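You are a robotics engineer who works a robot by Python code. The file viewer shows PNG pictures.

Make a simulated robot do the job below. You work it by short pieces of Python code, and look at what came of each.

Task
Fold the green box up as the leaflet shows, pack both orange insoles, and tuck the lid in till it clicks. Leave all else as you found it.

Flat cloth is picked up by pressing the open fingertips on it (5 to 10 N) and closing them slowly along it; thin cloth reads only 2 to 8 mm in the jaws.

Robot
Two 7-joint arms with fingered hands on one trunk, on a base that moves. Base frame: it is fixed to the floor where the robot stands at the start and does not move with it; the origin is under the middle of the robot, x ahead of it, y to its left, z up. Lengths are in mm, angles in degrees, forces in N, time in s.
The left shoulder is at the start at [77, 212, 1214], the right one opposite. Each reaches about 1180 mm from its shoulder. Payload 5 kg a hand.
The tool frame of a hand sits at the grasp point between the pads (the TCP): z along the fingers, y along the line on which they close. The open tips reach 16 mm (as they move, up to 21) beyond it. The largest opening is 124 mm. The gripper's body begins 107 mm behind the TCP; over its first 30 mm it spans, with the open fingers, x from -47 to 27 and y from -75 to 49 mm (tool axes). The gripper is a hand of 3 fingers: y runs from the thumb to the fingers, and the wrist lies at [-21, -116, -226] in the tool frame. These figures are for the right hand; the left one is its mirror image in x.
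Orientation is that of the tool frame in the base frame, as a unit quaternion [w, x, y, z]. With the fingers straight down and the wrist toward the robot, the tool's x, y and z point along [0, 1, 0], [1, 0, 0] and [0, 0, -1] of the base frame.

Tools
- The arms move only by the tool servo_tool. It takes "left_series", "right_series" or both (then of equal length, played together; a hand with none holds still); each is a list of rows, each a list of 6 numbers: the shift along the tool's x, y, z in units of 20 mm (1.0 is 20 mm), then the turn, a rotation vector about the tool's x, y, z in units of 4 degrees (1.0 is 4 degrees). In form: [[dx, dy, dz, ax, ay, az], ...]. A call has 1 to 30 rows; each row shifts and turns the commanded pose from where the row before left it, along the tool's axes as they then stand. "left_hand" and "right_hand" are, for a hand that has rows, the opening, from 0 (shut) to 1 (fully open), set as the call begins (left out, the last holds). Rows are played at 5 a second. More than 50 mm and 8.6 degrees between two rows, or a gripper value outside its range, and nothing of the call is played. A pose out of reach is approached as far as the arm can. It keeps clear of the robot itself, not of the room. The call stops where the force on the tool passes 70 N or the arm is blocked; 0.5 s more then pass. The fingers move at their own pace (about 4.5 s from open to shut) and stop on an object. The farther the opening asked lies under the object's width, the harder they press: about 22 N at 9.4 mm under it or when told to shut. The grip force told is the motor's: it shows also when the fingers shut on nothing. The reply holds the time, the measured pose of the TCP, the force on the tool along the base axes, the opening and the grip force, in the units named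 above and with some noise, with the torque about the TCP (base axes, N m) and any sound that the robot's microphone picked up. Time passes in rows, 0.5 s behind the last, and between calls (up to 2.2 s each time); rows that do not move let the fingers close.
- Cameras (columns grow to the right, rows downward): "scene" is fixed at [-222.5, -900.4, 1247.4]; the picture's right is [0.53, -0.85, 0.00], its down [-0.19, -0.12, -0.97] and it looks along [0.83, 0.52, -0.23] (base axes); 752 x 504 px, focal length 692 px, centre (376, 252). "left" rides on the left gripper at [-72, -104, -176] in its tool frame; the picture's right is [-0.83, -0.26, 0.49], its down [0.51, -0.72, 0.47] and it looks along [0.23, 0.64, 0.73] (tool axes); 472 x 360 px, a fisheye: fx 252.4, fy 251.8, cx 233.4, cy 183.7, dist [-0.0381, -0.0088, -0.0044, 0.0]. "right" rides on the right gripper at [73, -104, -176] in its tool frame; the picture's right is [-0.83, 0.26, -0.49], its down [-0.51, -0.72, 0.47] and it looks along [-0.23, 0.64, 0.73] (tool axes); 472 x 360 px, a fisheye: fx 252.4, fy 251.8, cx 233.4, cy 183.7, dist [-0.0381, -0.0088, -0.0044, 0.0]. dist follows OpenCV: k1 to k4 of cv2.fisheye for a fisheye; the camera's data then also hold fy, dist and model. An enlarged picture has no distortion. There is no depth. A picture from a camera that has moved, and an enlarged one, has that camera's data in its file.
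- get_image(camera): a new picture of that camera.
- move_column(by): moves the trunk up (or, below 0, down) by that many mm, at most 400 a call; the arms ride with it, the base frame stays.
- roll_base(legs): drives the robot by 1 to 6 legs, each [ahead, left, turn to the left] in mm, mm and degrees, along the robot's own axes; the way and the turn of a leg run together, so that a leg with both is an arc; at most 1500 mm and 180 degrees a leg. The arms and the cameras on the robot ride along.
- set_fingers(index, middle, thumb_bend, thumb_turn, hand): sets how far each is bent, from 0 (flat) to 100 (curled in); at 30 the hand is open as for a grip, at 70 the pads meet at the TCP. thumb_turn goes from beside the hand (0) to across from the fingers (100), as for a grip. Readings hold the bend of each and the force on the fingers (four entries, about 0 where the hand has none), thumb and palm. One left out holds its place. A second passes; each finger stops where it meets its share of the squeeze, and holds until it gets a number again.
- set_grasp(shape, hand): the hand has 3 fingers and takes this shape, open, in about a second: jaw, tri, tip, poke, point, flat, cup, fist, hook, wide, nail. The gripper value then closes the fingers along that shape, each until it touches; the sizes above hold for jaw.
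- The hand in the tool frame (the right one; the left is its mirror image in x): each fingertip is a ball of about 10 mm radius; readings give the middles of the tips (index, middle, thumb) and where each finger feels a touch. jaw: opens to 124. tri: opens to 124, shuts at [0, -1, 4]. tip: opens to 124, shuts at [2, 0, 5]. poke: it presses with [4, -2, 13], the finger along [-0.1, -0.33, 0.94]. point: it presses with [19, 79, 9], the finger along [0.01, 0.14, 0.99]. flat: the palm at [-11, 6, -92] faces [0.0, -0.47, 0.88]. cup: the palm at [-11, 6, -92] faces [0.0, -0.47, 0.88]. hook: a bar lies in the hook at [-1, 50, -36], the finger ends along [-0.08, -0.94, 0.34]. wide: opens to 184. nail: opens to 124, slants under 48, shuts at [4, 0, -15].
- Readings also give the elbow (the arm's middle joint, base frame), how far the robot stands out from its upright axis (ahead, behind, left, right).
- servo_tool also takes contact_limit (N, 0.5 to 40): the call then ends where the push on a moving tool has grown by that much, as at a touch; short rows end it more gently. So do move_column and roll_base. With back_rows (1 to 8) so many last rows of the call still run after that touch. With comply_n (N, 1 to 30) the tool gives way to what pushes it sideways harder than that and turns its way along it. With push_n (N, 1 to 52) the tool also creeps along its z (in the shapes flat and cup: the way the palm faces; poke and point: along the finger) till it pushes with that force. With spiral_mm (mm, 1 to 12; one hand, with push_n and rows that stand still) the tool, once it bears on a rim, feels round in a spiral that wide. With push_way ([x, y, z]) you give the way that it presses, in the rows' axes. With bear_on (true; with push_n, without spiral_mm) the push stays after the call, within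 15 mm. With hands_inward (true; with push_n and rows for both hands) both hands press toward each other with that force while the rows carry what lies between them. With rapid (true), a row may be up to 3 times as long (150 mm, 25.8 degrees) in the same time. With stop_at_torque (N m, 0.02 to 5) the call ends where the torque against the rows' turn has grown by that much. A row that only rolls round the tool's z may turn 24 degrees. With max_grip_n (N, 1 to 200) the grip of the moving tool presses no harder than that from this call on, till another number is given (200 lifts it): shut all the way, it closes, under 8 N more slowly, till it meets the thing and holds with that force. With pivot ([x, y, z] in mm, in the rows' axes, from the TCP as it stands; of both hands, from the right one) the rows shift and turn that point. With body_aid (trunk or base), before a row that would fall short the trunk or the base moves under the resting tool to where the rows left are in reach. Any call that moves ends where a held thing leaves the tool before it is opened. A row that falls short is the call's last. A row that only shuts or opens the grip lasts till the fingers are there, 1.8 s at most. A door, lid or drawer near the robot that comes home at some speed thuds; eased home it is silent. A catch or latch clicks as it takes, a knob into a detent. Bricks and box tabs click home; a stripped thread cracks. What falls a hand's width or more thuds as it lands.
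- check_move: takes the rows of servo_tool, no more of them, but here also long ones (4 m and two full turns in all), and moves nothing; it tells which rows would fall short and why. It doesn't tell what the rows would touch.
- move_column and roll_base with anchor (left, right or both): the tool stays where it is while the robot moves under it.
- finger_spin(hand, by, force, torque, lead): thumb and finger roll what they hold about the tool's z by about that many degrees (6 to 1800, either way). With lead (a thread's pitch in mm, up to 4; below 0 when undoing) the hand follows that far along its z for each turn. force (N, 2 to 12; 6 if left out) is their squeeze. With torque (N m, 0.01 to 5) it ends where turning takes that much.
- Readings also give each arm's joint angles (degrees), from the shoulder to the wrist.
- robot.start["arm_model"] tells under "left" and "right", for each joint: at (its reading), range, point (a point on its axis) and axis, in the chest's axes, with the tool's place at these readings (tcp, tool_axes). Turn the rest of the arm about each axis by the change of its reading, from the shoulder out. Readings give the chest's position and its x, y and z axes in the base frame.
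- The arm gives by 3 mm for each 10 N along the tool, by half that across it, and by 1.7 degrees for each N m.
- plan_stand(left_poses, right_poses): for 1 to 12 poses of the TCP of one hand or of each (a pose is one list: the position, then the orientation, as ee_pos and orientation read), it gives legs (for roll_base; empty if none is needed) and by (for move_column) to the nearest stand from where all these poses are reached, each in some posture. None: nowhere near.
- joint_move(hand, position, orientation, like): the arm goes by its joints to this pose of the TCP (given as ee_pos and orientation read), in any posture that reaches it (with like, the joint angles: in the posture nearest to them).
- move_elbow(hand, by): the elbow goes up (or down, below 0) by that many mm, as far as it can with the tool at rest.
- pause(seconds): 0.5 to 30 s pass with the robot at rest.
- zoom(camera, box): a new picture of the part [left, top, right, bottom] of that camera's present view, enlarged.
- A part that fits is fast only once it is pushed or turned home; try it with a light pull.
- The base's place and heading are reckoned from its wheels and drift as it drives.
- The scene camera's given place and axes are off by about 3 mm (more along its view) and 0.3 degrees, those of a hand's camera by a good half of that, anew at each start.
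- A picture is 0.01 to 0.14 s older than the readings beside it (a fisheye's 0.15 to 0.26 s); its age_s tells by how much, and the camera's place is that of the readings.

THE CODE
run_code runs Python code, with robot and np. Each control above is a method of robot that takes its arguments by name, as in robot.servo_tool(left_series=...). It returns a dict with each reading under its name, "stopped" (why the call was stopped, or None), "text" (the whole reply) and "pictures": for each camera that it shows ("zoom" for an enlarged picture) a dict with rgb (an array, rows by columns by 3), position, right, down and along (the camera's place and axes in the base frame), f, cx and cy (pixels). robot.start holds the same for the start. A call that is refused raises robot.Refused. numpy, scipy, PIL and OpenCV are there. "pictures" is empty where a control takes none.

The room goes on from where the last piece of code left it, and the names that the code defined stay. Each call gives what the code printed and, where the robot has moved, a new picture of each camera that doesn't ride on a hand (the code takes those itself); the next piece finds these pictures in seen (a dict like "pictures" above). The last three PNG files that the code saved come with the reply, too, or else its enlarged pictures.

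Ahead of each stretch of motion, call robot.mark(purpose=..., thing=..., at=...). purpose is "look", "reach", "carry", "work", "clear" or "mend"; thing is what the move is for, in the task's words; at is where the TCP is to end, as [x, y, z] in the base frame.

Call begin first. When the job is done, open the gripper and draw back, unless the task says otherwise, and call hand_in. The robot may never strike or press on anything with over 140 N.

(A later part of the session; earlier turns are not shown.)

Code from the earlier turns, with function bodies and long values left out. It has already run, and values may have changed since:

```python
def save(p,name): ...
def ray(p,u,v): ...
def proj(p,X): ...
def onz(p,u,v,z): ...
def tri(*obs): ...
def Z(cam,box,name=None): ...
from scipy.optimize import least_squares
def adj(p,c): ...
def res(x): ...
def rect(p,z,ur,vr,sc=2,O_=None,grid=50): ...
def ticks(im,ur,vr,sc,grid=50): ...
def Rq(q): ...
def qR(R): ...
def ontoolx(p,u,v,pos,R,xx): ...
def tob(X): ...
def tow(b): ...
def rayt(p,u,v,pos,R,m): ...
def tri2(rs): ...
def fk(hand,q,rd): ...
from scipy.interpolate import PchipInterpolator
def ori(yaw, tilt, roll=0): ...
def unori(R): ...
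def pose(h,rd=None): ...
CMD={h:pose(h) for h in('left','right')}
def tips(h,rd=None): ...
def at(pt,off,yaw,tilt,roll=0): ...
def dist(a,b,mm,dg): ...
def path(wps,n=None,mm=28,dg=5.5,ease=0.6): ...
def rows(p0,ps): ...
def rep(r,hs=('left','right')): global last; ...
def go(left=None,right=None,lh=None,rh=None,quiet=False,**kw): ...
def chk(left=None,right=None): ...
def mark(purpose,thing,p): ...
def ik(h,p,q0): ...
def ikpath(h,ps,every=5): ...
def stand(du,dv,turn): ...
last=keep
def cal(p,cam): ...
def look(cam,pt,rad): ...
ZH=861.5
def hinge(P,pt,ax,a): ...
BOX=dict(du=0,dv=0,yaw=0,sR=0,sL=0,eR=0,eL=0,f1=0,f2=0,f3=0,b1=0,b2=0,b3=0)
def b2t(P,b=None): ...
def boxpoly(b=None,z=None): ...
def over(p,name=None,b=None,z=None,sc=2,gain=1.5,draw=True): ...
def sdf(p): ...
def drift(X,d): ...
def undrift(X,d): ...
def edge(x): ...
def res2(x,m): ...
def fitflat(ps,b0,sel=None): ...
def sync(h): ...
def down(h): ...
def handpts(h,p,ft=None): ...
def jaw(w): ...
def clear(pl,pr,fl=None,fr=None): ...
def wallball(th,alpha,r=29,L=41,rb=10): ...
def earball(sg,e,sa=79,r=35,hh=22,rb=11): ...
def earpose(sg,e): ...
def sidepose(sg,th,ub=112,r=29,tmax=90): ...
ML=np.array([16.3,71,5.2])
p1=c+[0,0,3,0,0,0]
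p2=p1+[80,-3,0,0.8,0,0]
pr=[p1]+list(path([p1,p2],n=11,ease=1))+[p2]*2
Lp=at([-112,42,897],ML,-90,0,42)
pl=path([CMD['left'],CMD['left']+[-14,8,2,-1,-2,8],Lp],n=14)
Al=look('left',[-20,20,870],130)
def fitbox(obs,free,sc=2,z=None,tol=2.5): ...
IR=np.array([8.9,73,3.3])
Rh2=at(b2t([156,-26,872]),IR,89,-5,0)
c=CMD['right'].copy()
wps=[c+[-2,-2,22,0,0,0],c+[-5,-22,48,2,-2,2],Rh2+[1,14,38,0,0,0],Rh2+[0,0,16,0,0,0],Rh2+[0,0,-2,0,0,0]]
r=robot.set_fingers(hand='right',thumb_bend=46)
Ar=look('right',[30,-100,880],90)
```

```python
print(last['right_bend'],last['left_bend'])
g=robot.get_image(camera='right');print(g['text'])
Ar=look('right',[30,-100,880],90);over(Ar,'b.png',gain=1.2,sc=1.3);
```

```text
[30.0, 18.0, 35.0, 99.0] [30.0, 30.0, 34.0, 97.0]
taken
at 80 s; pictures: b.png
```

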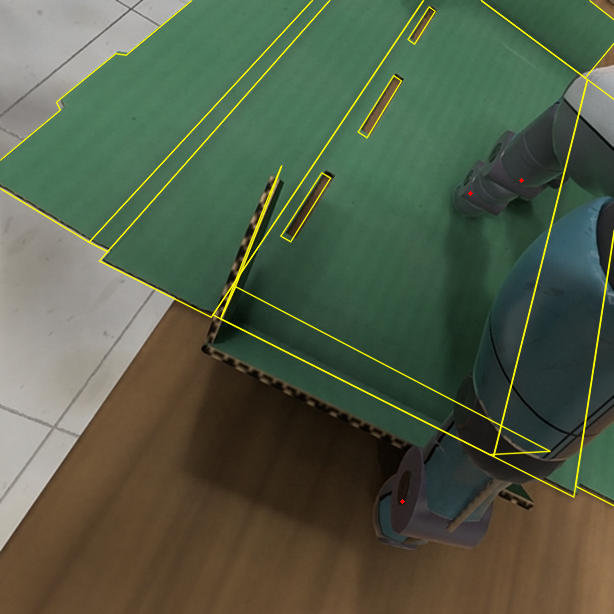

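```python
ML=np.array(last['left_fingertips'][1]);IL=np.array(last['left_fingertips'][0]);TLo=np.array(last['left_fingertips'][2])
def t2b(P): return hinge(np.array(P,float)-[BOX['du'],BOX['dv'],0],np.array([150,0,0.]),[0,0,1],-BOX['yaw'])
def twopt(Ab,a,tu,tz,t,roll):
    def f(x):
        p=at(b2t(Ab),a,x[0],x[1],roll);T=t2b(p[:3]+ori(*p[3:])@t);return [T[0]-tu,T[2]-tz]
    x=least_squares(f,[-95,5]).x;return at(b2t(Ab),a,x[0],x[1],roll)
def frontpose(th,vv=40):
    s,h=wallball(th,48,r=71,L=86,rb=9)
    k=[0,25,45,60,72]
    return twopt([86-s,vv,ZH+h],ML,PchipInterpolator(k,[-11,8,52,88,108])(th),PchipInterpolator(k,[836,872,886,887,887])(th),TLo,PchipInterpolator(k,[42,41,33,23,15])(th))
for t in(0,25,45,60,72):
    p=frontpose(t);print(t,p,t2b(p[:3]+ori(*p[3:])@TLo),t2b(p[:3]+ori(*p[3:])@IL))
p0=frontpose(0)
w=list(path([CMD['left'],p0+[-16,0,10,0,0,0],p0+[-2,0,-1,0,0,0]],n=6))
chk(left=w+[frontpose(t) for t in(25,45,60,72)]+[twopt([112,40,ZH+56],IL,106,887,[0,-40,4],0),twopt([118,40,ZH+30],IL,106,887,[0,-40,4],0)])
mark('reach','front wall of the green box',p0)
go(left=w);print(last['right_bend'])
```

```text
0 [-99.9 113.2 836.9 -91.8  -0.6  42. ] [-11.  184.3 836. ] [-15.5  39.5 827.2]
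25 [-86.8 113.8 873.3 -96.2  -0.2  41. ] [  8. 185. 872.] [ -8.3  40.9 864.1]
45 [ -56.7  113.1  894.  -104.2    5.9   33. ] [ 52. 182. 886.] [  6.8  44.1 891.7]
60 [ -31.6  110.   902.9 -112.4   12.    23. ] [ 88. 174. 887.] [ 19.9  47.8 909.2]
72 [ -14.9  107.9  908.1 -116.7   15.8   15. ] [108.  169.1 887. ] [ 32.3  49.8 920.6]
every row is in reach
left fingertips at the last pose, as now bent (base frame): [[589.0, -207.0, 892.0], [613.0, -212.0, 891.0], [627.0, -68.0, 888.0]]
t 82.9 stopped: None
   right_touch : [[10.3, 75.2, 11.5], [-12.8, 99.5, 9.8], None]
   left joints allow a turn about the tool's z of : [220.0, -70.0]
  left pose [-102.2  113.5  836.   -91.9   -0.5   42.2] cmd [-101.9  113.2  835.9  -91.8   -0.6   42. ] F [-0.4  0.1 -0.5] w 118.1 ff [0.0, 0.0, 0.0, 0.0, 0.0, 0.0]
     tips [[-107.7, 42.5, 826.4], [-89.0, 42.5, 842.1], [-99.0, 187.1, 835.0]] tool [[-8.8, 71.2, 4.3], [15.6, 70.6, 5.3], [-0.1, -73.7, 1.9]] q [36.9, 40.8, -22.6, 133.6, 47.8, -62.0, -58.9]
  right pose [ 73.6 -99.9 880.4  88.8  -3.7  -0. ] cmd [  71.9 -100.6  875.6   89.    -5.     0. ] F [0.3 1.7 7.5] w 122.6 ff [2.6, 4.2, 0.0, 0.0, 0.1, 0.1]
     tips [[64.8, -25.3, 872.8], [89.9, -7.5, 874.3], [75.3, -161.8, 880.8]] tool [[10.5, 74.7, 2.7], [-14.3, 93.0, 0.1], [-3.0, -61.7, 3.6]] q [85.8, 32.4, -49.9, 86.2, 84.8, -84.1, -47.8]
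[28.0, 20.0, 35.0, 99.0]
at 83 s; pictures: scene
```

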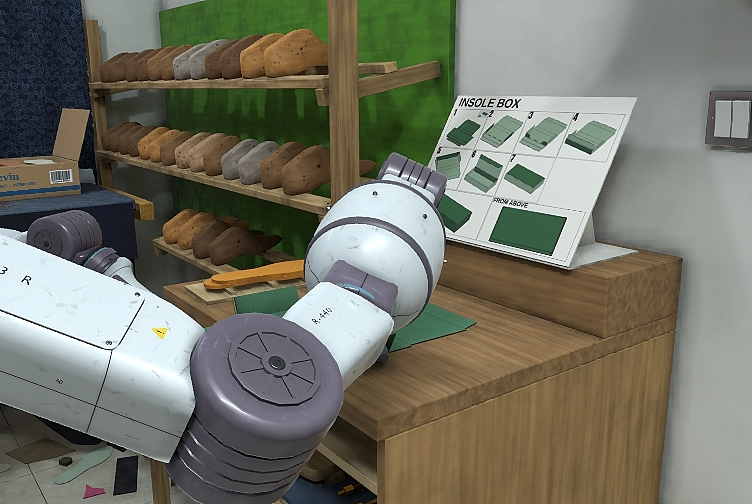

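```python
mark('work','right side wall of the green box',CMD['right'])
r=robot.set_fingers(hand='right',thumb_bend=48);rep(r,('right',));print(last['right_bend'],last['right_grasp_force'])
Ar=look('right',[30,-100,880],90);over(Ar,'b.png',gain=1.2);
```

```text
t 84.2 stopped: None
   left_mean force : [-0.23, 0.11, 0.09]
   right_mean force : [-1.19, -1.23, 6.54]
   right_touch : [[9.4, 78.1, 8.3], [-14.5, 103.1, 6.9], None]
  right pose [  73.5 -100.5  877.9   88.9   -4.1   -0.1] cmd [  71.9 -100.6  875.6   89.    -5.     0. ] F [-0.6 -1.1  6.4] w 119.6 ff [3.4, 2.5, 0.1, 0.1, 0.3, 0.0]
     tips [[66.1, -23.7, 870.7], [88.0, -3.4, 872.2], [75.4, -158.3, 877.8]] tool [[9.0, 77.0, 1.7], [-12.5, 97.5, -1.2], [-3.0, -57.6, 4.2]] q [85.9, 32.4, -50.1, 86.1, 84.6, -84.3, -47.7]
[27.0, 18.0, 34.0, 99.0] 2.8
at 84 s; pictures: scene, b.png
```

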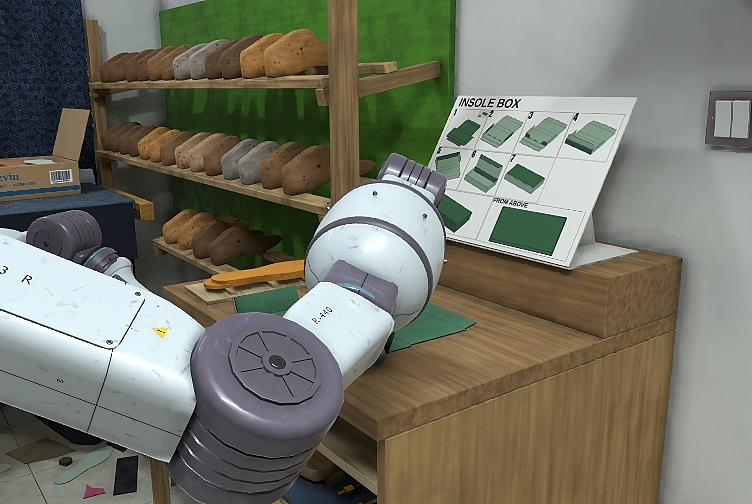

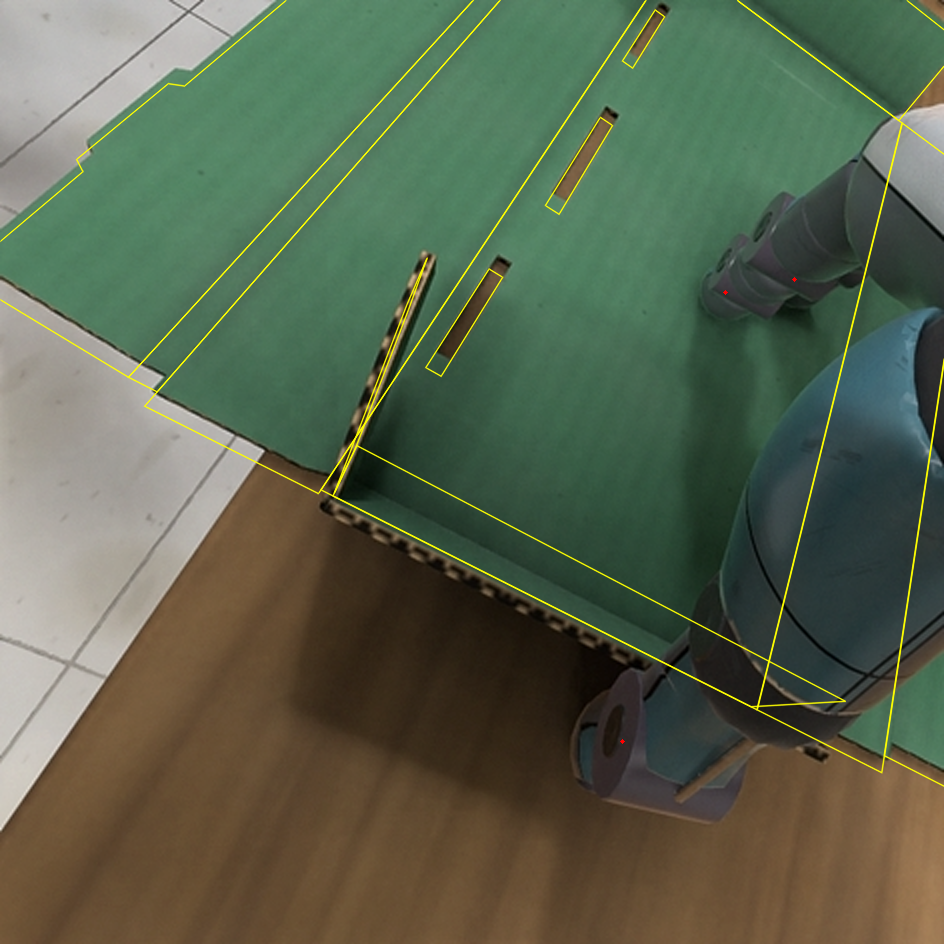

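```python
def pivot(p,off,dyaw=0,dtilt=0,droll=0,d=(0,0,0)):
    P=p[:3]+ori(*p[3:])@np.array(off,float);return at(P+d,off,p[3]+dyaw,p[4]+dtilt,p[5]+droll)
p1=pivot(CMD['right'],[0,85,2],0,-6,-3,(0,0,-2.5))
go(right=path([CMD['right'],p1],n=3),quiet=True)
r=robot.set_fingers(hand='right',thumb_bend=56);rep(r,('right',));print(last['right_bend'],last['right_grasp_force'])
BOX['dv']=2
Ar=look('right',[30,-100,880],90);over(Ar,'b.png',gain=1.2);
```

```text
t 85.4 stopped: None
   right_touch : [[8.1, 68.9, 13.9], [-9.5, 101.8, 7.9], [0.7, -48.6, -6.1]]
   right joints allow a turn about the tool's z of : [120.0, -140.0]
t 86.6 stopped: None
   left_mean force : [0.02, -0.27, -0.32]
   right_mean force : [-1.23, -0.01, 10.55]
   right_touch : [None, [-12.3, 102.7, 9.2], [-0.9, -44.0, -6.0]]
  right pose [ 70.  -95.7 887.7  89.7  -8.6  -3.3] cmd [ 71.  -99.1 881.9  89.  -11.   -3. ] F [-3.1 -0.5 11.3] w 114.0 ff [0.0, 11.0, 0.0, 0.1, 0.7, 0.1]
     tips [[61.1, -19.7, 874.0], [90.0, -2.9, 874.2], [70.9, -147.5, 892.4]] tool [[10.0, 77.1, 1.6], [-18.8, 94.1, 0.5], [-1.4, -51.9, 3.2]] q [87.8, 32.7, -52.9, 89.1, 80.8, -84.5, -45.5]
[27.0, 19.0, 36.0, 99.0] 6.1
at 87 s; pictures: scene, b.png
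```

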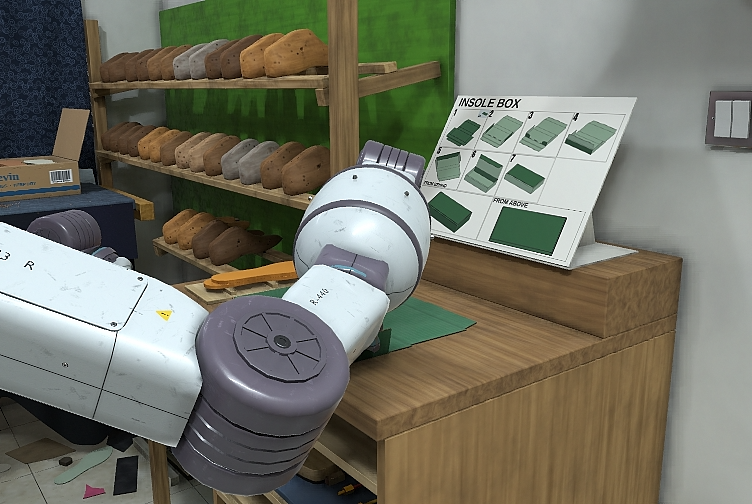

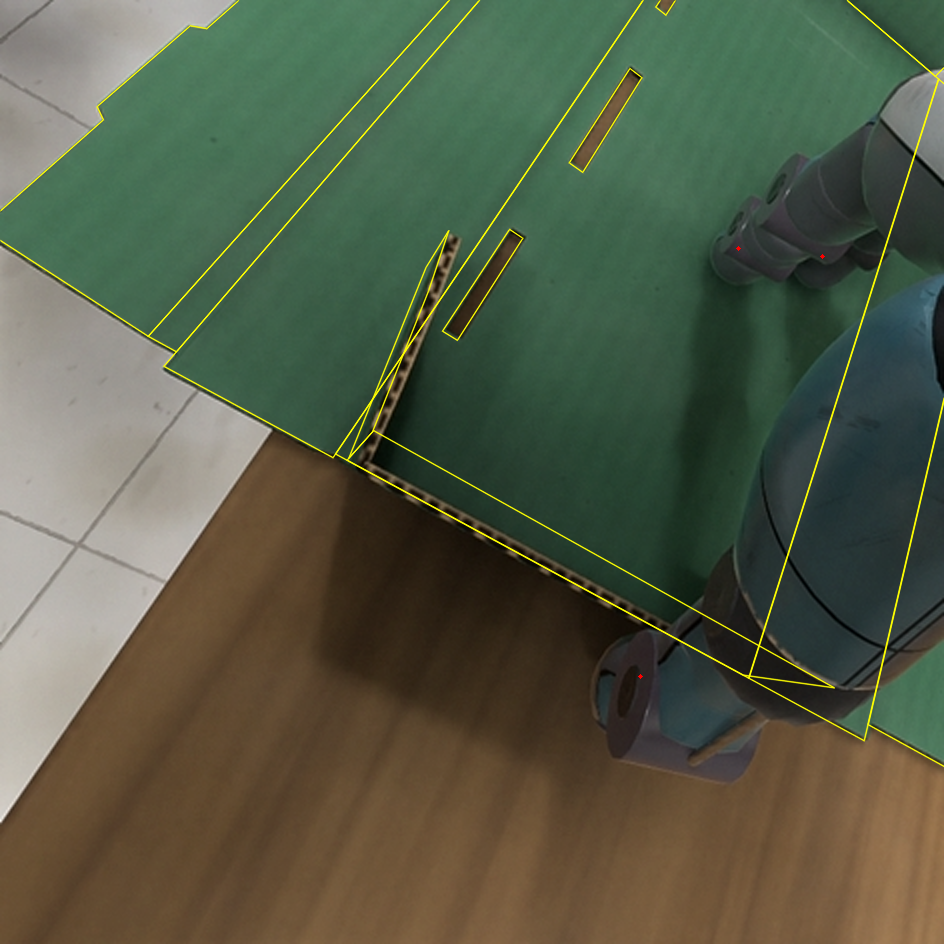

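```python
p1=pivot(CMD['right'],[-16,94,0],0,0,-5)
ths=[0,2,7,13,19,25,31,37,42,45]
mark('work','front wall of the green box',frontpose(72))
go(left=[frontpose(t) for t in ths],right=list(path([CMD['right'],p1],n=2))+[p1]*(len(ths)-2));print(last['right_bend'],last['right_grasp_force'])
BOX.update(f1=40,f2=5,f3=5)
Ar=look('right',[0,-60,880],110);over(Ar,'b.png',gain=1.2);over(look('right',[0,100,880],70),'a.png',gain=1.2);
```

```text
t 88.3 stopped: stopped in row 5 (right hand): the held thing left the tool; the commanded pose is now the measured one
   left_touch : [None, [23.5, 75.5, -5.0], None]
   right_touch : [[15.7, 78.9, 9.7], None, [0.5, -41.6, -3.1]]
   left joints allow a turn about the tool's z of : [220.0, -70.0]
   right joints allow a turn about the tool's z of : [150.0, -140.0]
   stopped in row 5 (right hand) : the held thing left the tool; the commanded pose is now the measured one
  left pose [-94.5 115.9 859.8 -95.9  -2.3  41.5] cmd [-94.5 115.9 859.8 -95.9  -2.3  41.5] F [-0.1 -0.3 -1.4] w 118.3 ff [0.0, 1.3, 0.1, 0.1, 0.1, 0.1]
     tips [[-103.7, 45.5, 848.6], [-84.7, 42.9, 863.4], [-87.7, 189.3, 860.5]] tool [[-8.8, 71.2, 4.3], [15.4, 71.9, 5.9], [-0.1, -73.7, 1.9]] q [41.3, 42.4, -22.9, 133.4, 53.0, -65.0, -59.9]
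  right pose [ 70.1 -95.4 888.2  89.1  -8.5  -8. ] cmd [ 70.1 -95.4 888.2  89.1  -8.5  -8. ] F [1.8 0.5 4.2] w 108.1 ff [5.0, 0.1, 0.1, 0.1, 0.9, 0.1]
     tips [[63.5, -23.4, 872.8], [94.0, -6.2, 874.2], [68.6, -145.1, 892.9]] tool [[9.7, 73.2, 3.4], [-20.4, 91.1, 3.5], [0.1, -49.9, 2.7]] q [86.5, 34.4, -52.5, 93.3, 77.5, -81.2, -44.7]
[30.0, 21.0, 37.0, 98.0] 3.4
at 89 s; pictures: scene, b.png, a.png
```

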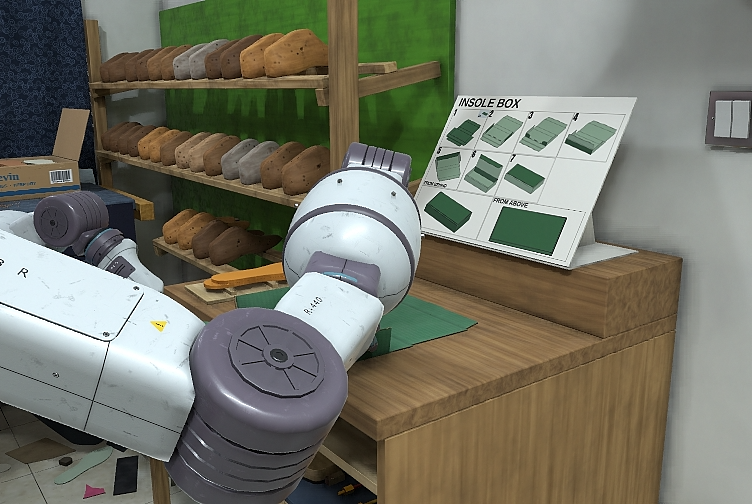

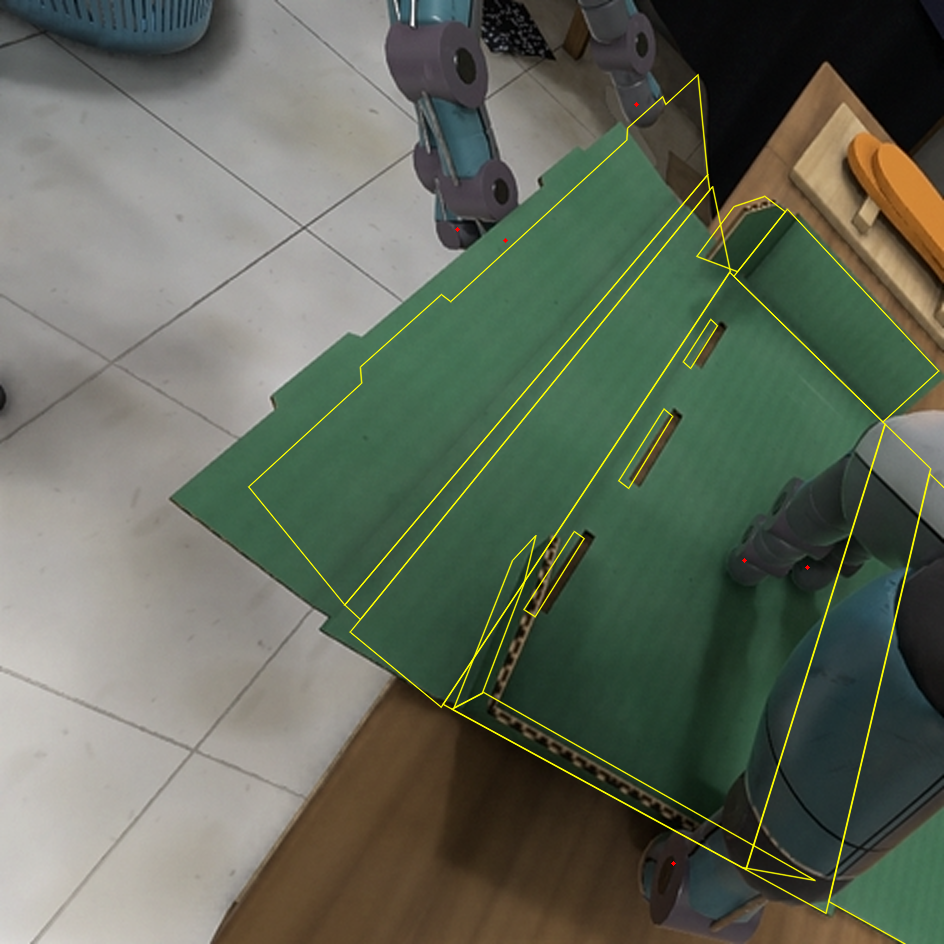

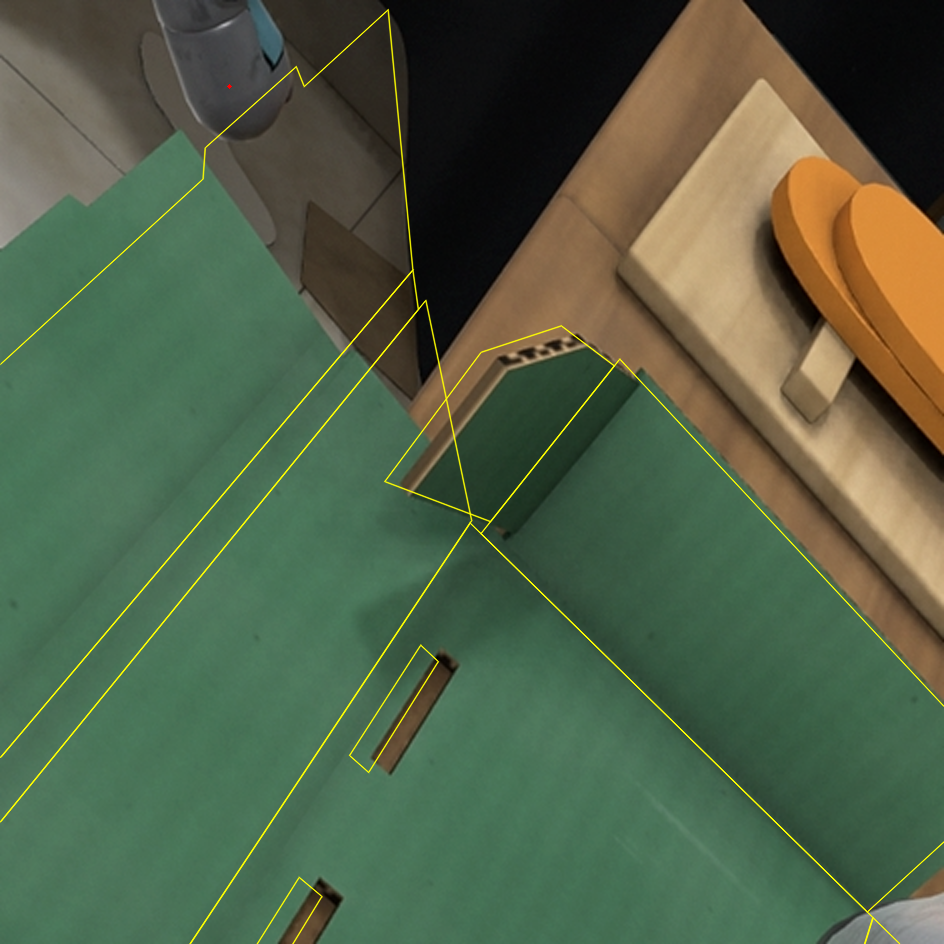

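```python
import re
def go2(left=None,right=None,**kw):
    left=None if left is None else list(left);right=None if right is None else list(right)
    for _ in range(4):
        r=go(left=left,right=right,quiet=True,**kw)
        if r['stopped'] and 'held thing left' in r['stopped']:
            i=max(0,int(re.search(r'row (\d+)',r['stopped']).group(1))-1) if 'row' in r['stopped'] else -1
            left=left and left[i:];right=right and right[i:]
        else: break
    rep(r);return r
BOX.update(du=-86,dv=2)
print(t2b(tips('left')))
p1=CMD['right']+[0,-1,-6,0,-0.8,0]
ths=[14,18,24,30,36,42,45]
go2(left=[frontpose(t,vv=38) for t in ths],right=[p1]*len(ths));print(last['right_bend'],last['right_grasp_force'])
Ar=look('right',[0,-60,880],110);over(Ar,'b.png',gain=1.2);A2=look('right',[0,100,880],70);over(A2,'a.png',gain=1.2);
```

```text
[[-18.8  38.8 848.6]
 [  0.3  36.7 863.4]
 [ -6.8 183.  860.5]]
t 90.4 stopped: None
   left_touch : [None, [24.6, 74.4, -2.9], None]
   right_touch : [[11.5, 79.3, 9.0], [-7.2, 104.6, 8.5], [1.7, -38.2, -1.0]]
   left joints allow a turn about the tool's z of : [200.0, -210.0]
   right joints allow a turn about the tool's z of : [150.0, -140.0]
t 90.4 stopped: None
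   left_touch : [None, [24.6, 74.4, -2.9], None]
   right_touch : [[11.5, 79.3, 9.0], [-7.2, 104.6, 8.5], [1.7, -38.2, -1.0]]
   left joints allow a turn about the tool's z of : [200.0, -210.0]
   right joints allow a turn about the tool's z of : [150.0, -140.0]
  left pose [ -53.7  116.6  895.6 -104.4    5.9   33.1] cmd [ -51.8  114.9  894.  -104.2    5.9   33. ] F [-3.5  1.4 -2.1] w 118.3 ff [0.1, 3.1, 0.0, 0.0, 0.0, 0.0]
     tips [[-80.1, 49.8, 893.3], [-60.4, 43.7, 906.9], [-30.6, 186.2, 887.6]] tool [[-8.8, 71.2, 4.3], [15.9, 72.2, 4.3], [-0.1, -73.7, 1.9]] q [54.1, 42.3, -23.6, 120.2, 80.8, -71.7, -72.8]
  right pose [ 71.3 -96.4 884.8  88.6  -8.5  -8.4] cmd [ 70.1 -96.4 882.2  89.1  -9.3  -8. ] F [ 5.  -2.8  9.7] w 108.0 ff [9.1, 1.1, 0.1, 0.0, 0.3, 0.0]
     tips [[66.2, -22.1, 871.0], [89.3, -2.2, 873.3], [67.2, -144.1, 888.2]] tool [[8.9, 75.2, 1.5], [-13.8, 95.6, -0.6], [2.4, -47.8, 3.4]] q [86.2, 34.5, -52.6, 93.5, 77.0, -80.8, -44.5]
[27.0, 19.0, 36.0, 98.0] 5.2
at 91 s; pictures: scene, b.png, a.png
```

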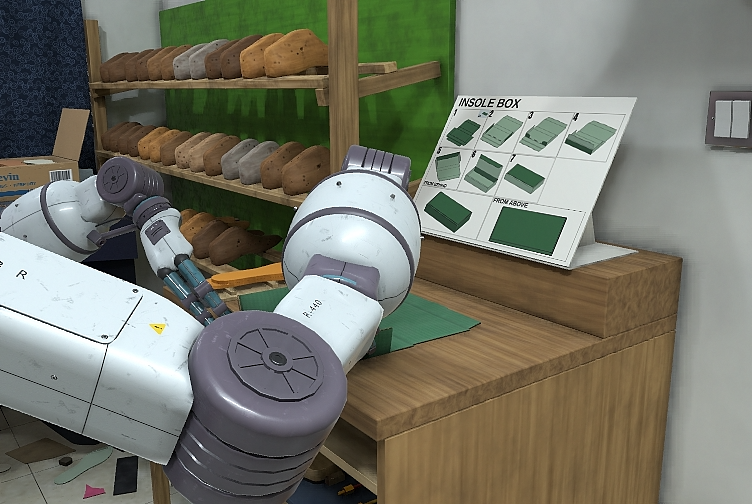

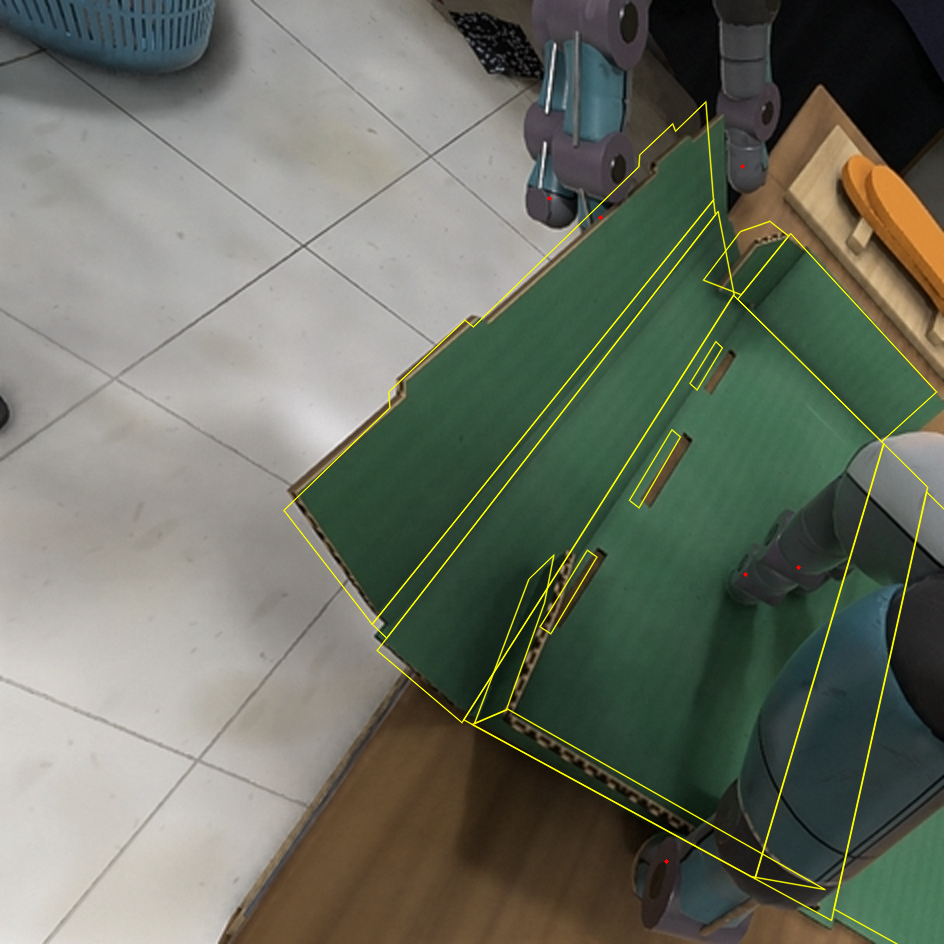

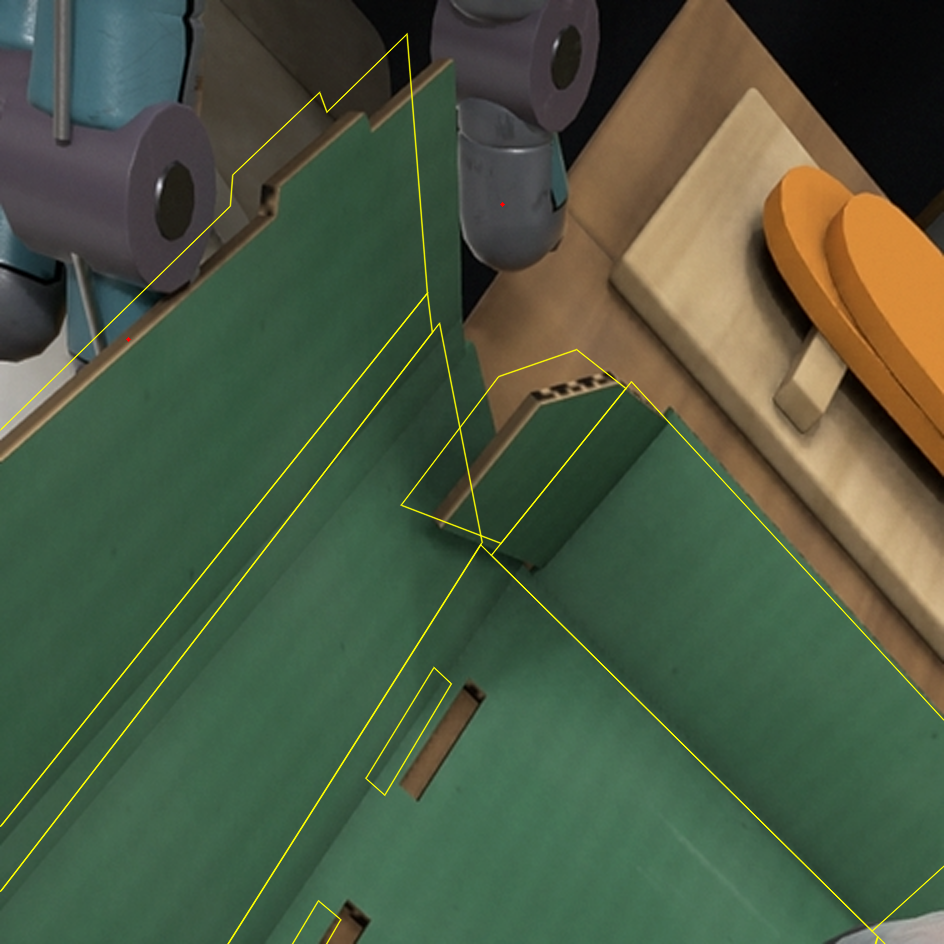

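```python
fitbox([(Ar,(685,433),'s0',0),(Ar,(693,438),'s0',1),(Ar,(649,510),'s0',2),(Ar,(600,548),'s2',0),(A2,(469,681),'s1',3),(A2,(419,802),'s1',1)],['du','dv','yaw'],z=863)
fitbox([(Ar,(292,492),'inner',10),(A2,(451,60),'inner',1),(A2,(474,346),'front',1),(Ar,(378,637),'front',2),(Ar,(510,718),'sideR',3)],['f1','f2','sR'])
print(t2b(tips('left')),t2b(tips('right')))
def twopv(Ab,a,tv,tz,t,roll):
    def f(x):
        p=at(b2t(Ab),a,x[0],x[1],roll);T=t2b(p[:3]+ori(*p[3:])@t);return [T[1]-tv,T[2]-tz]
    x=least_squares(f,[-125,5]).x;return at(b2t(Ab),a,x[0],x[1],roll)
def fball(th,r): s,h=wallball(th,48,r=r,L=86,rb=9);return 86-s,ZH+h
def tball(g,r,f1=90):
    f2=np.radians(90-g)/2;g=np.radians(g);return 86+6.5*np.sin(f2)+r*np.cos(g)-10.5*np.sin(g),ZH+41+6.5*np.cos(f2)+r*np.sin(g)+10.5*np.cos(g)
def P_(uz,vv,tv,roll,tz=889): return twopv([uz[0],vv,uz[1]],ML,tv,tz,TLo,roll)
Wp=[P_(fball(53,77),39,176,27),P_(fball(63,76),37,162,21),P_(fball(73,75),34,143,15),P_(tball(80,28),33,143,10),P_(tball(45,27),31,143,5),P_(tball(0,26),29,145,0),P_(tball(-45,26),28,147,-4)]
flat=[[19,135,-45],[-15.6,70.6,5.3],[0,-73.7,1.9]]
for p in Wp: print(p,t2b(p[:3]+ori(*p[3:])@TLo),clear(p,pose('right')),clear(p,pose('right'),fl=flat))
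chk(left=Wp)
```

```text
{'du': -80.8, 'dv': 3.2, 'yaw': -2.8} res mm [-0.4 -0.5 -0.2  0.5  0.8 -0.8 -0.3  0.4  0.  -0.1  0.   0.6]
{'f1': 37.5, 'f2': 6.9, 'sR': 81.9} res mm [ 2.   2.1 -2.1  1.2 -1.2  0.5  2.6  1.5  0.1  0. ]
Traceback (most recent call last):
  File "code55", line 3, in <module>
    fitbox([(Ar,(292,492),'inner',10),(A2,(451,60),'inner',1),(A2,(474,346),'front',1),(Ar,(378,637),'front',2),(Ar,(510,718),'sideR',3)],['f1','f2','sR'])
    ~~~~~~^^^^^^^^^^^^^^^^^^^^^^^^^^^^^^^^^^^^^^^^^^^^^^^^^^^^^^^^^^^^^^^^^^^^^^^^^^^^^^^^^^^^^^^^^^^^^^^^^^^^^^^^^^^^^^^^^^^^^^^^^^^^^^^^^^^^^^^^^^^^^^^^^
  File "code47", line 7, in fitbox
    assert np.abs(s.fun).max()<tol
           ^^^^^^^^^^^^^^^^^^^^^^^
AssertionError
at 91 s; pictures: none, as the robot has not moved
```

```python
BOX.update(f1=37.5,f2=7,sR=82)
print(t2b(tips('left')),t2b(tips('right')))
def twopv(Ab,a,tv,tz,t,roll):
    def f(x):
        p=at(b2t(Ab),a,x[0],x[1],roll);T=t2b(p[:3]+ori(*p[3:])@t);return [T[1]-tv,T[2]-tz]
    x=least_squares(f,[-125,5]).x;return at(b2t(Ab),a,x[0],x[1],roll)
def fball(th,r): s,h=wallball(th,48,r=r,L=86,rb=9);return 86-s,ZH+h
def tball(g,r,f1=90):
    f2=np.radians(90-g)/2;g=np.radians(g);return 86+6.5*np.sin(f2)+r*np.cos(g)-10.5*np.sin(g),ZH+41+6.5*np.cos(f2)+r*np.sin(g)+10.5*np.cos(g)
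def P_(uz,vv,tv,roll,tz=889): return twopv([uz[0],vv,uz[1]],ML,tv,tz,TLo,roll)
Wp=[P_(fball(53,77),39,173,27),P_(fball(63,76),37,160,21),P_(fball(73,75),34,143,15),P_(tball(80,28),33,143,10),P_(tball(45,27),31,143,5),P_(tball(0,26),29,145,0),P_(tball(-45,26),28,147,-4)]
flat=[[19,135,-45],[-15.6,70.6,5.3],[0,-73.7,1.9]]
for p in Wp: print(p,t2b(p[:3]+ori(*p[3:])@TLo),clear(p,pose('right')),clear(p,pose('right'),fl=flat))
chk(left=Wp)
```

```text
[[ -1.4  39.2 893.3]
 [ 18.6  34.1 906.9]
 [ 41.3 177.9 887.6]] [[ 148.3  -25.4  871. ]
 [ 170.4   -4.4  873.3]
 [ 155.3 -147.2  888.2]]
[ -28.2  116.4  902.7 -114.2   10.5   27. ] [ 79.8 173.  889. ] (111, 7, 3) (111, 7, 3)
[  -7.   109.4  907.6 -123.3   14.1   21. ] [110.7 160.  889. ] (101, 7, 3) (101, 7, 3)
[  14.5   99.7  911.3 -133.5   16.8   15. ] [140.7 143.  889. ] (91, 7, 3) (90, 7, 3)
[  38.8   97.9  916.2 -132.2   20.5   10. ] [162. 143. 889.] (72, 7, 3) (72, 7, 3)
[  57.6   95.9  915.2 -133.3   19.4    5. ] [180.3 143.  889. ] (55, 7, 5) (55, 7, 5)
[  75.3   94.6  907.2 -134.6   12.8    0. ] [199.1 145.  889. ] (38, 6, 5) (38, 6, 5)
[  76.5   94.4  895.7 -134.1    3.8   -4. ] [200.8 147.  889. ] (32, 6, 5) (32, 6, 5)
every row is in reach
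left fingertips at the last pose, as now bent (base frame): [[586.0, -192.0, 898.0], [595.0, -215.0, 896.0], [720.0, -138.0, 890.0]]
at 91 s; pictures: scene
```

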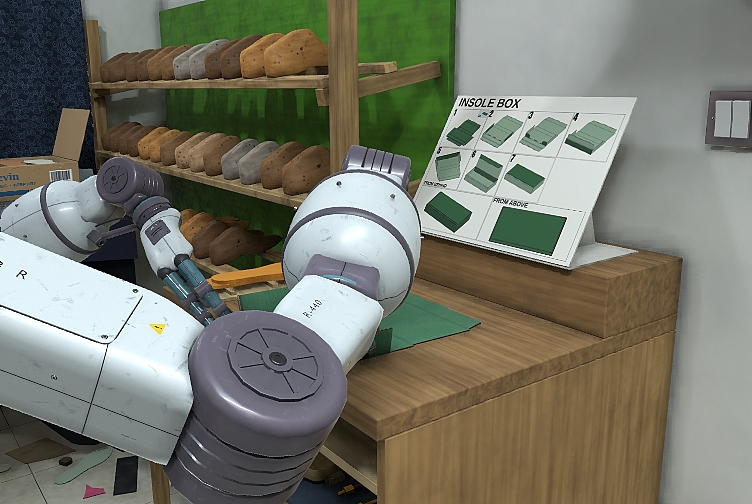

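```python
Wp=[P_(fball(53,78),32,170,27),P_(fball(63,77),29,159,21),P_(fball(72,76),25,143,15)]
mark('work','front wall of the green box',Wp[-1])
r=robot.set_fingers(hand='left',index=0);rep(r,('left',))
pl=path([CMD['left']]+Wp,n=10)
p1=CMD['right']+[0,0,-2.5,0,0,0]
go2(left=pl,right=[p1]*len(pl));print(last['right_bend'],last['left_bend'])
BOX.update(f1=68,f2=5,f3=5,sL=88,eL=85,eR=85)
Ar=look('right',[0,-60,880],110);over(Ar,'b.png',gain=1.2);A2=look('right',[10,100,880],70);over(A2,'a.png',gain=1.2);Al=look('left',[10,100,880],70);over(Al,'c.png',gain=1.2);
```

```text
t 91.8 stopped: None
   left_mean force : [-1.63, 1.7, -1.51]
   left_touch : [None, [23.9, 72.6, -2.6], None]
   right_mean force : [0.52, -1.35, 8.95]
   right_touch : [[11.4, 82.9, 7.3], [-8.6, 102.9, 7.8], [2.9, -37.3, -0.4]]
  left pose [ -54.1  116.5  895.  -104.2    6.    33. ] cmd [ -51.8  114.9  894.  -104.2    5.9   33. ] F [-2.   0.6 -1.3] w 151.5 ff [0.0, 2.4, 0.0, 0.0, 0.0, 0.0]
     tips [[-97.1, 32.4, 901.4], [-59.3, 44.4, 904.7], [-31.2, 186.1, 886.9]] tool [[-14.1, 93.4, -7.1], [15.9, 71.0, 6.2], [-0.1, -73.7, 1.9]] q [54.1, 42.2, -23.6, 120.1, 80.6, -71.6, -72.6]
t 94.3 stopped: None
   left_touch : [None, [22.8, 67.8, 7.0], [4.9, -71.0, 5.0]]
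   right_touch : [[9.1, 79.3, 8.4], [-14.0, 102.4, 9.9], [3.7, -33.5, 1.6]]
   left joints allow a turn about the tool's z of : [100.0, -240.0]
   right joints allow a turn about the tool's z of : [140.0, -140.0]
t 94.3 stopped: None
   left_touch : [None, [22.8, 67.8, 7.0], [4.9, -71.0, 5.0]]
   right_touch : [[9.1, 79.3, 8.4], [-14.0, 102.4, 9.9], [3.7, -33.5, 1.6]]
   left joints allow a turn about the tool's z of : [100.0, -240.0]
   right joints allow a turn about the tool's z of : [140.0, -140.0]
  left pose [   3.3  100.2  915.  -126.5   17.    14.9] cmd [   5.7   94.8  911.5 -126.9   16.9   15. ] F [-4.9  3.3  0.1] w 180.5 ff [0.0, 1.9, 0.0, 0.0, 4.5, 0.0]
     tips [[-84.4, 34.4, 972.2], [-28.9, 37.4, 934.1], [46.9, 155.3, 891.4]] tool [[-15.6, 119.0, -29.9], [16.0, 71.1, 5.5], [-3.9, -74.0, 1.8]] q [75.3, 30.2, -32.7, 87.0, 104.5, -100.4, -87.3]
  right pose [ 70.8 -95.8 884.6  88.4  -7.9  -8.6] cmd [ 70.1 -96.4 879.7  89.1  -9.3  -8. ] F [ 4.  -3.3 14.3] w 106.2 ff [1.0, 12.8, 0.0, 0.0, 1.2, 0.0]
     tips [[67.5, -18.9, 871.6], [94.7, -2.3, 872.6], [63.3, -139.1, 886.6]] tool [[7.3, 77.7, 1.4], [-19.3, 95.3, 2.0], [5.9, -43.5, 3.1]] q [85.8, 34.6, -52.2, 93.5, 77.1, -80.0, -44.7]
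[27.0, 19.0, 37.0, 96.0] [0.0, 30.0, 32.0, 98.0]
at 94 s; pictures: scene, b.png, a.png, c.png
```

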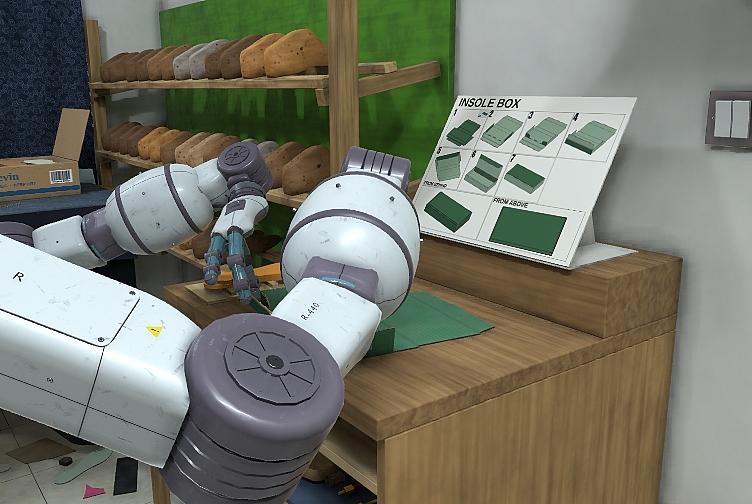

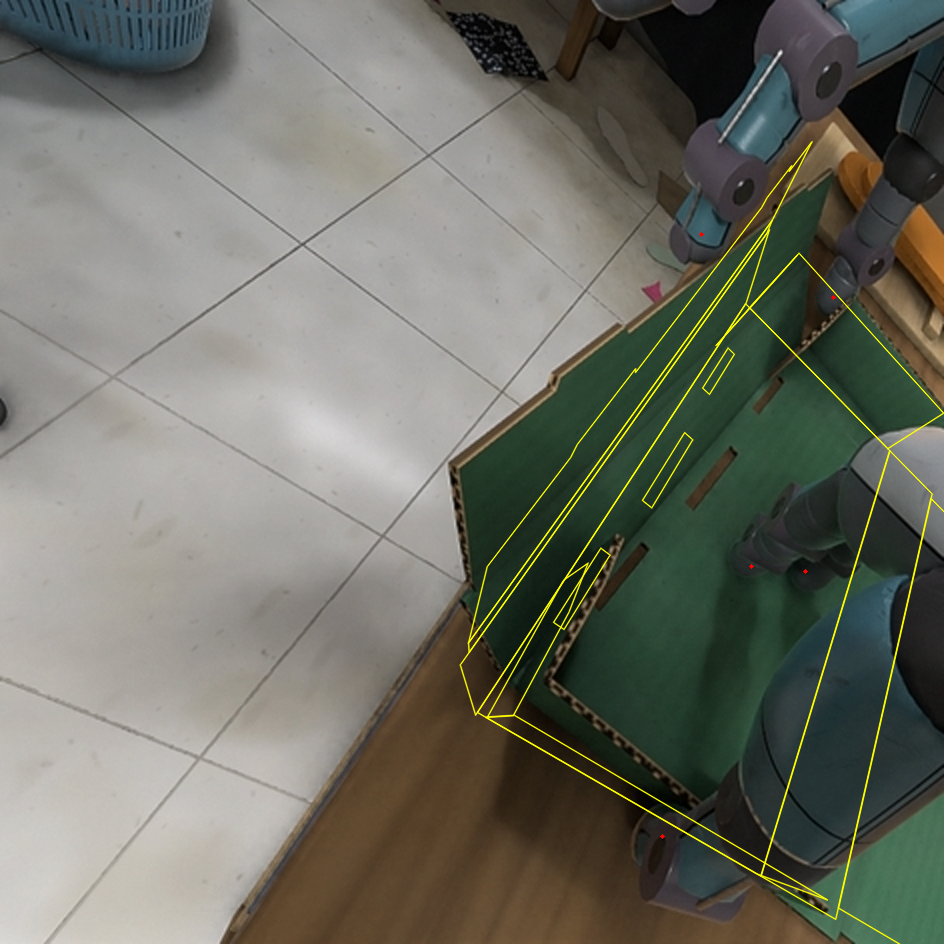

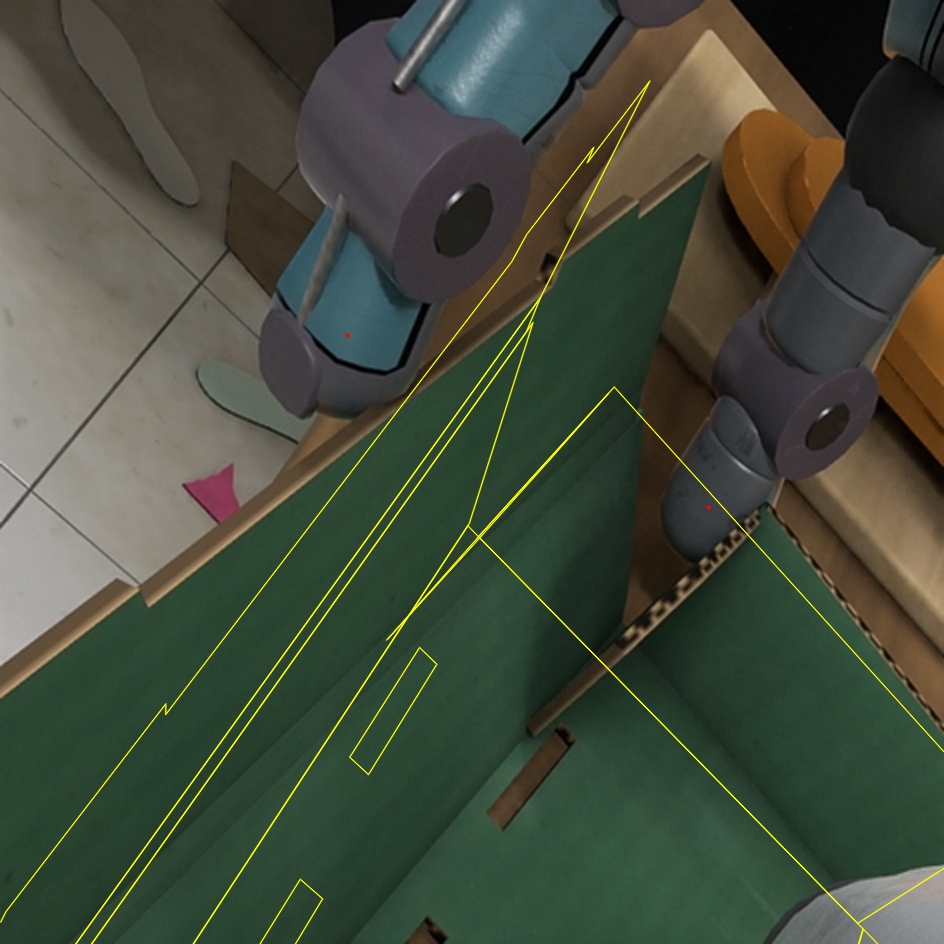

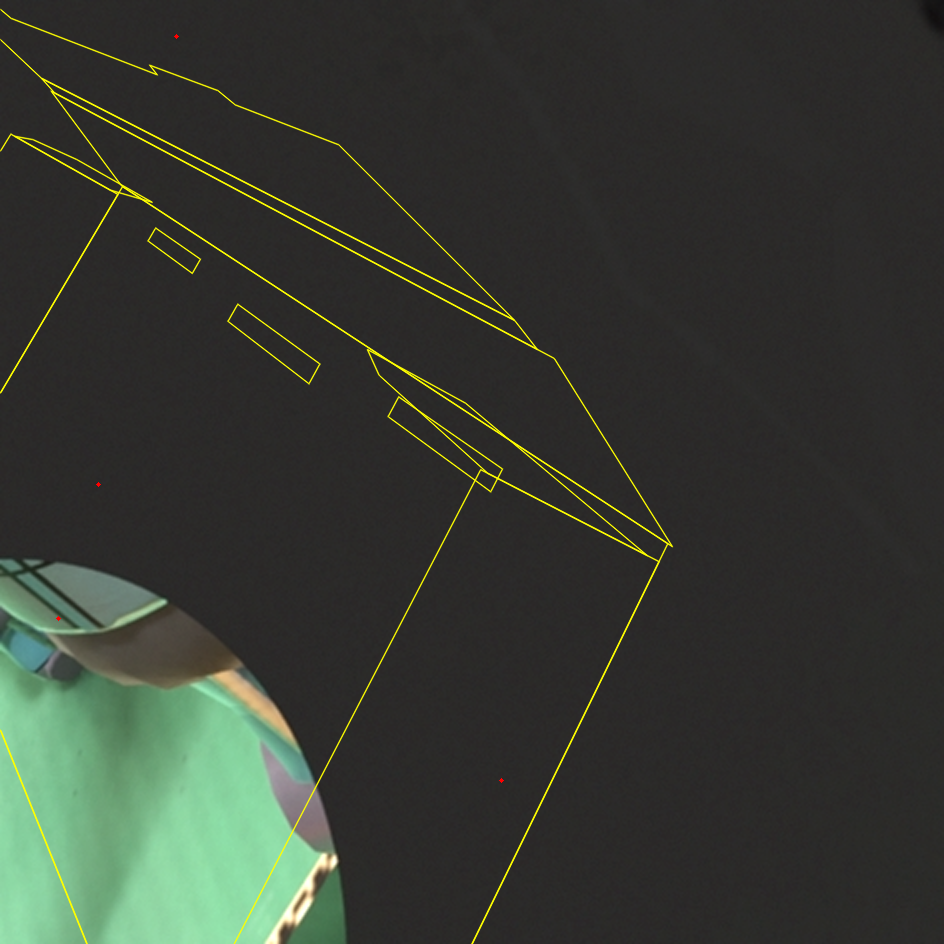

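```python
BOX.update(du=-68,dv=-5,yaw=-14)
fitbox([(Ar,(730,446),'s0',0),(Ar,(738,452),'s0',1),(Ar,(694,511),'s0',2),(Ar,(686,503),'s0',3),(Ar,(642,542),'s2',0),(A2,(562,726),'s1',3),(A2,(576,742),'s1',2),(A2,(503,830),'s1',1),(A2,(487,813),'s1',0)],['du','dv','yaw'],z=863)
fitbox([(Ar,(452,465),'inner',10),(A2,(703,158),'inner',1),(Ar,(463,602),'front',2),(Ar,(550,683),'sideR',3),(A2,(768,506),'sideL',3),(A2,(531,733),'earL',1),(A2,(620,640),'earL',2),(Ar,(620,538),'earR',2)],['f1','f2','sR','sL','eL','eR'],tol=6)
print(t2b(tips('left')),t2b(tips('right')))
over(Ar,'b.png',gain=1.2)
over(look('scene',[40,160,1050],140),'a.png',sc=1.4,gain=1.1,draw=False);
```

```text
{'du': -61.0, 'dv': 7.7, 'yaw': -10.3} res mm [ 0.5  0.1  0.1  0.9 -0.2 -0.1 -0.2 -0.1  0.1 -0.4 -0.2 -0.5 -0.  -0.3 -0.1  0.3 -0.1  0.2]
{'f1': 50.0, 'f2': 7.7, 'sR': 79.2, 'sL': 88.9, 'eL': 87.4, 'eR': 80.1} res mm [ 0.9  0.  -1.6  1.9  1.1 -0.8 -1.6 -1.4 -1.2  0.   0.1 -1.2  0.3  0.9 -0.2  0.3]
[[-25.4  -4.9 972.2]
 [ 28.7   8.  934.1]
 [ 82.1 137.6 891.4]] [[ 133.6  -30.   871.6]
 [ 157.4   -8.8  872.6]
 [ 151.1 -149.   886.6]]
at 94 s; pictures: b.png, a.png
```

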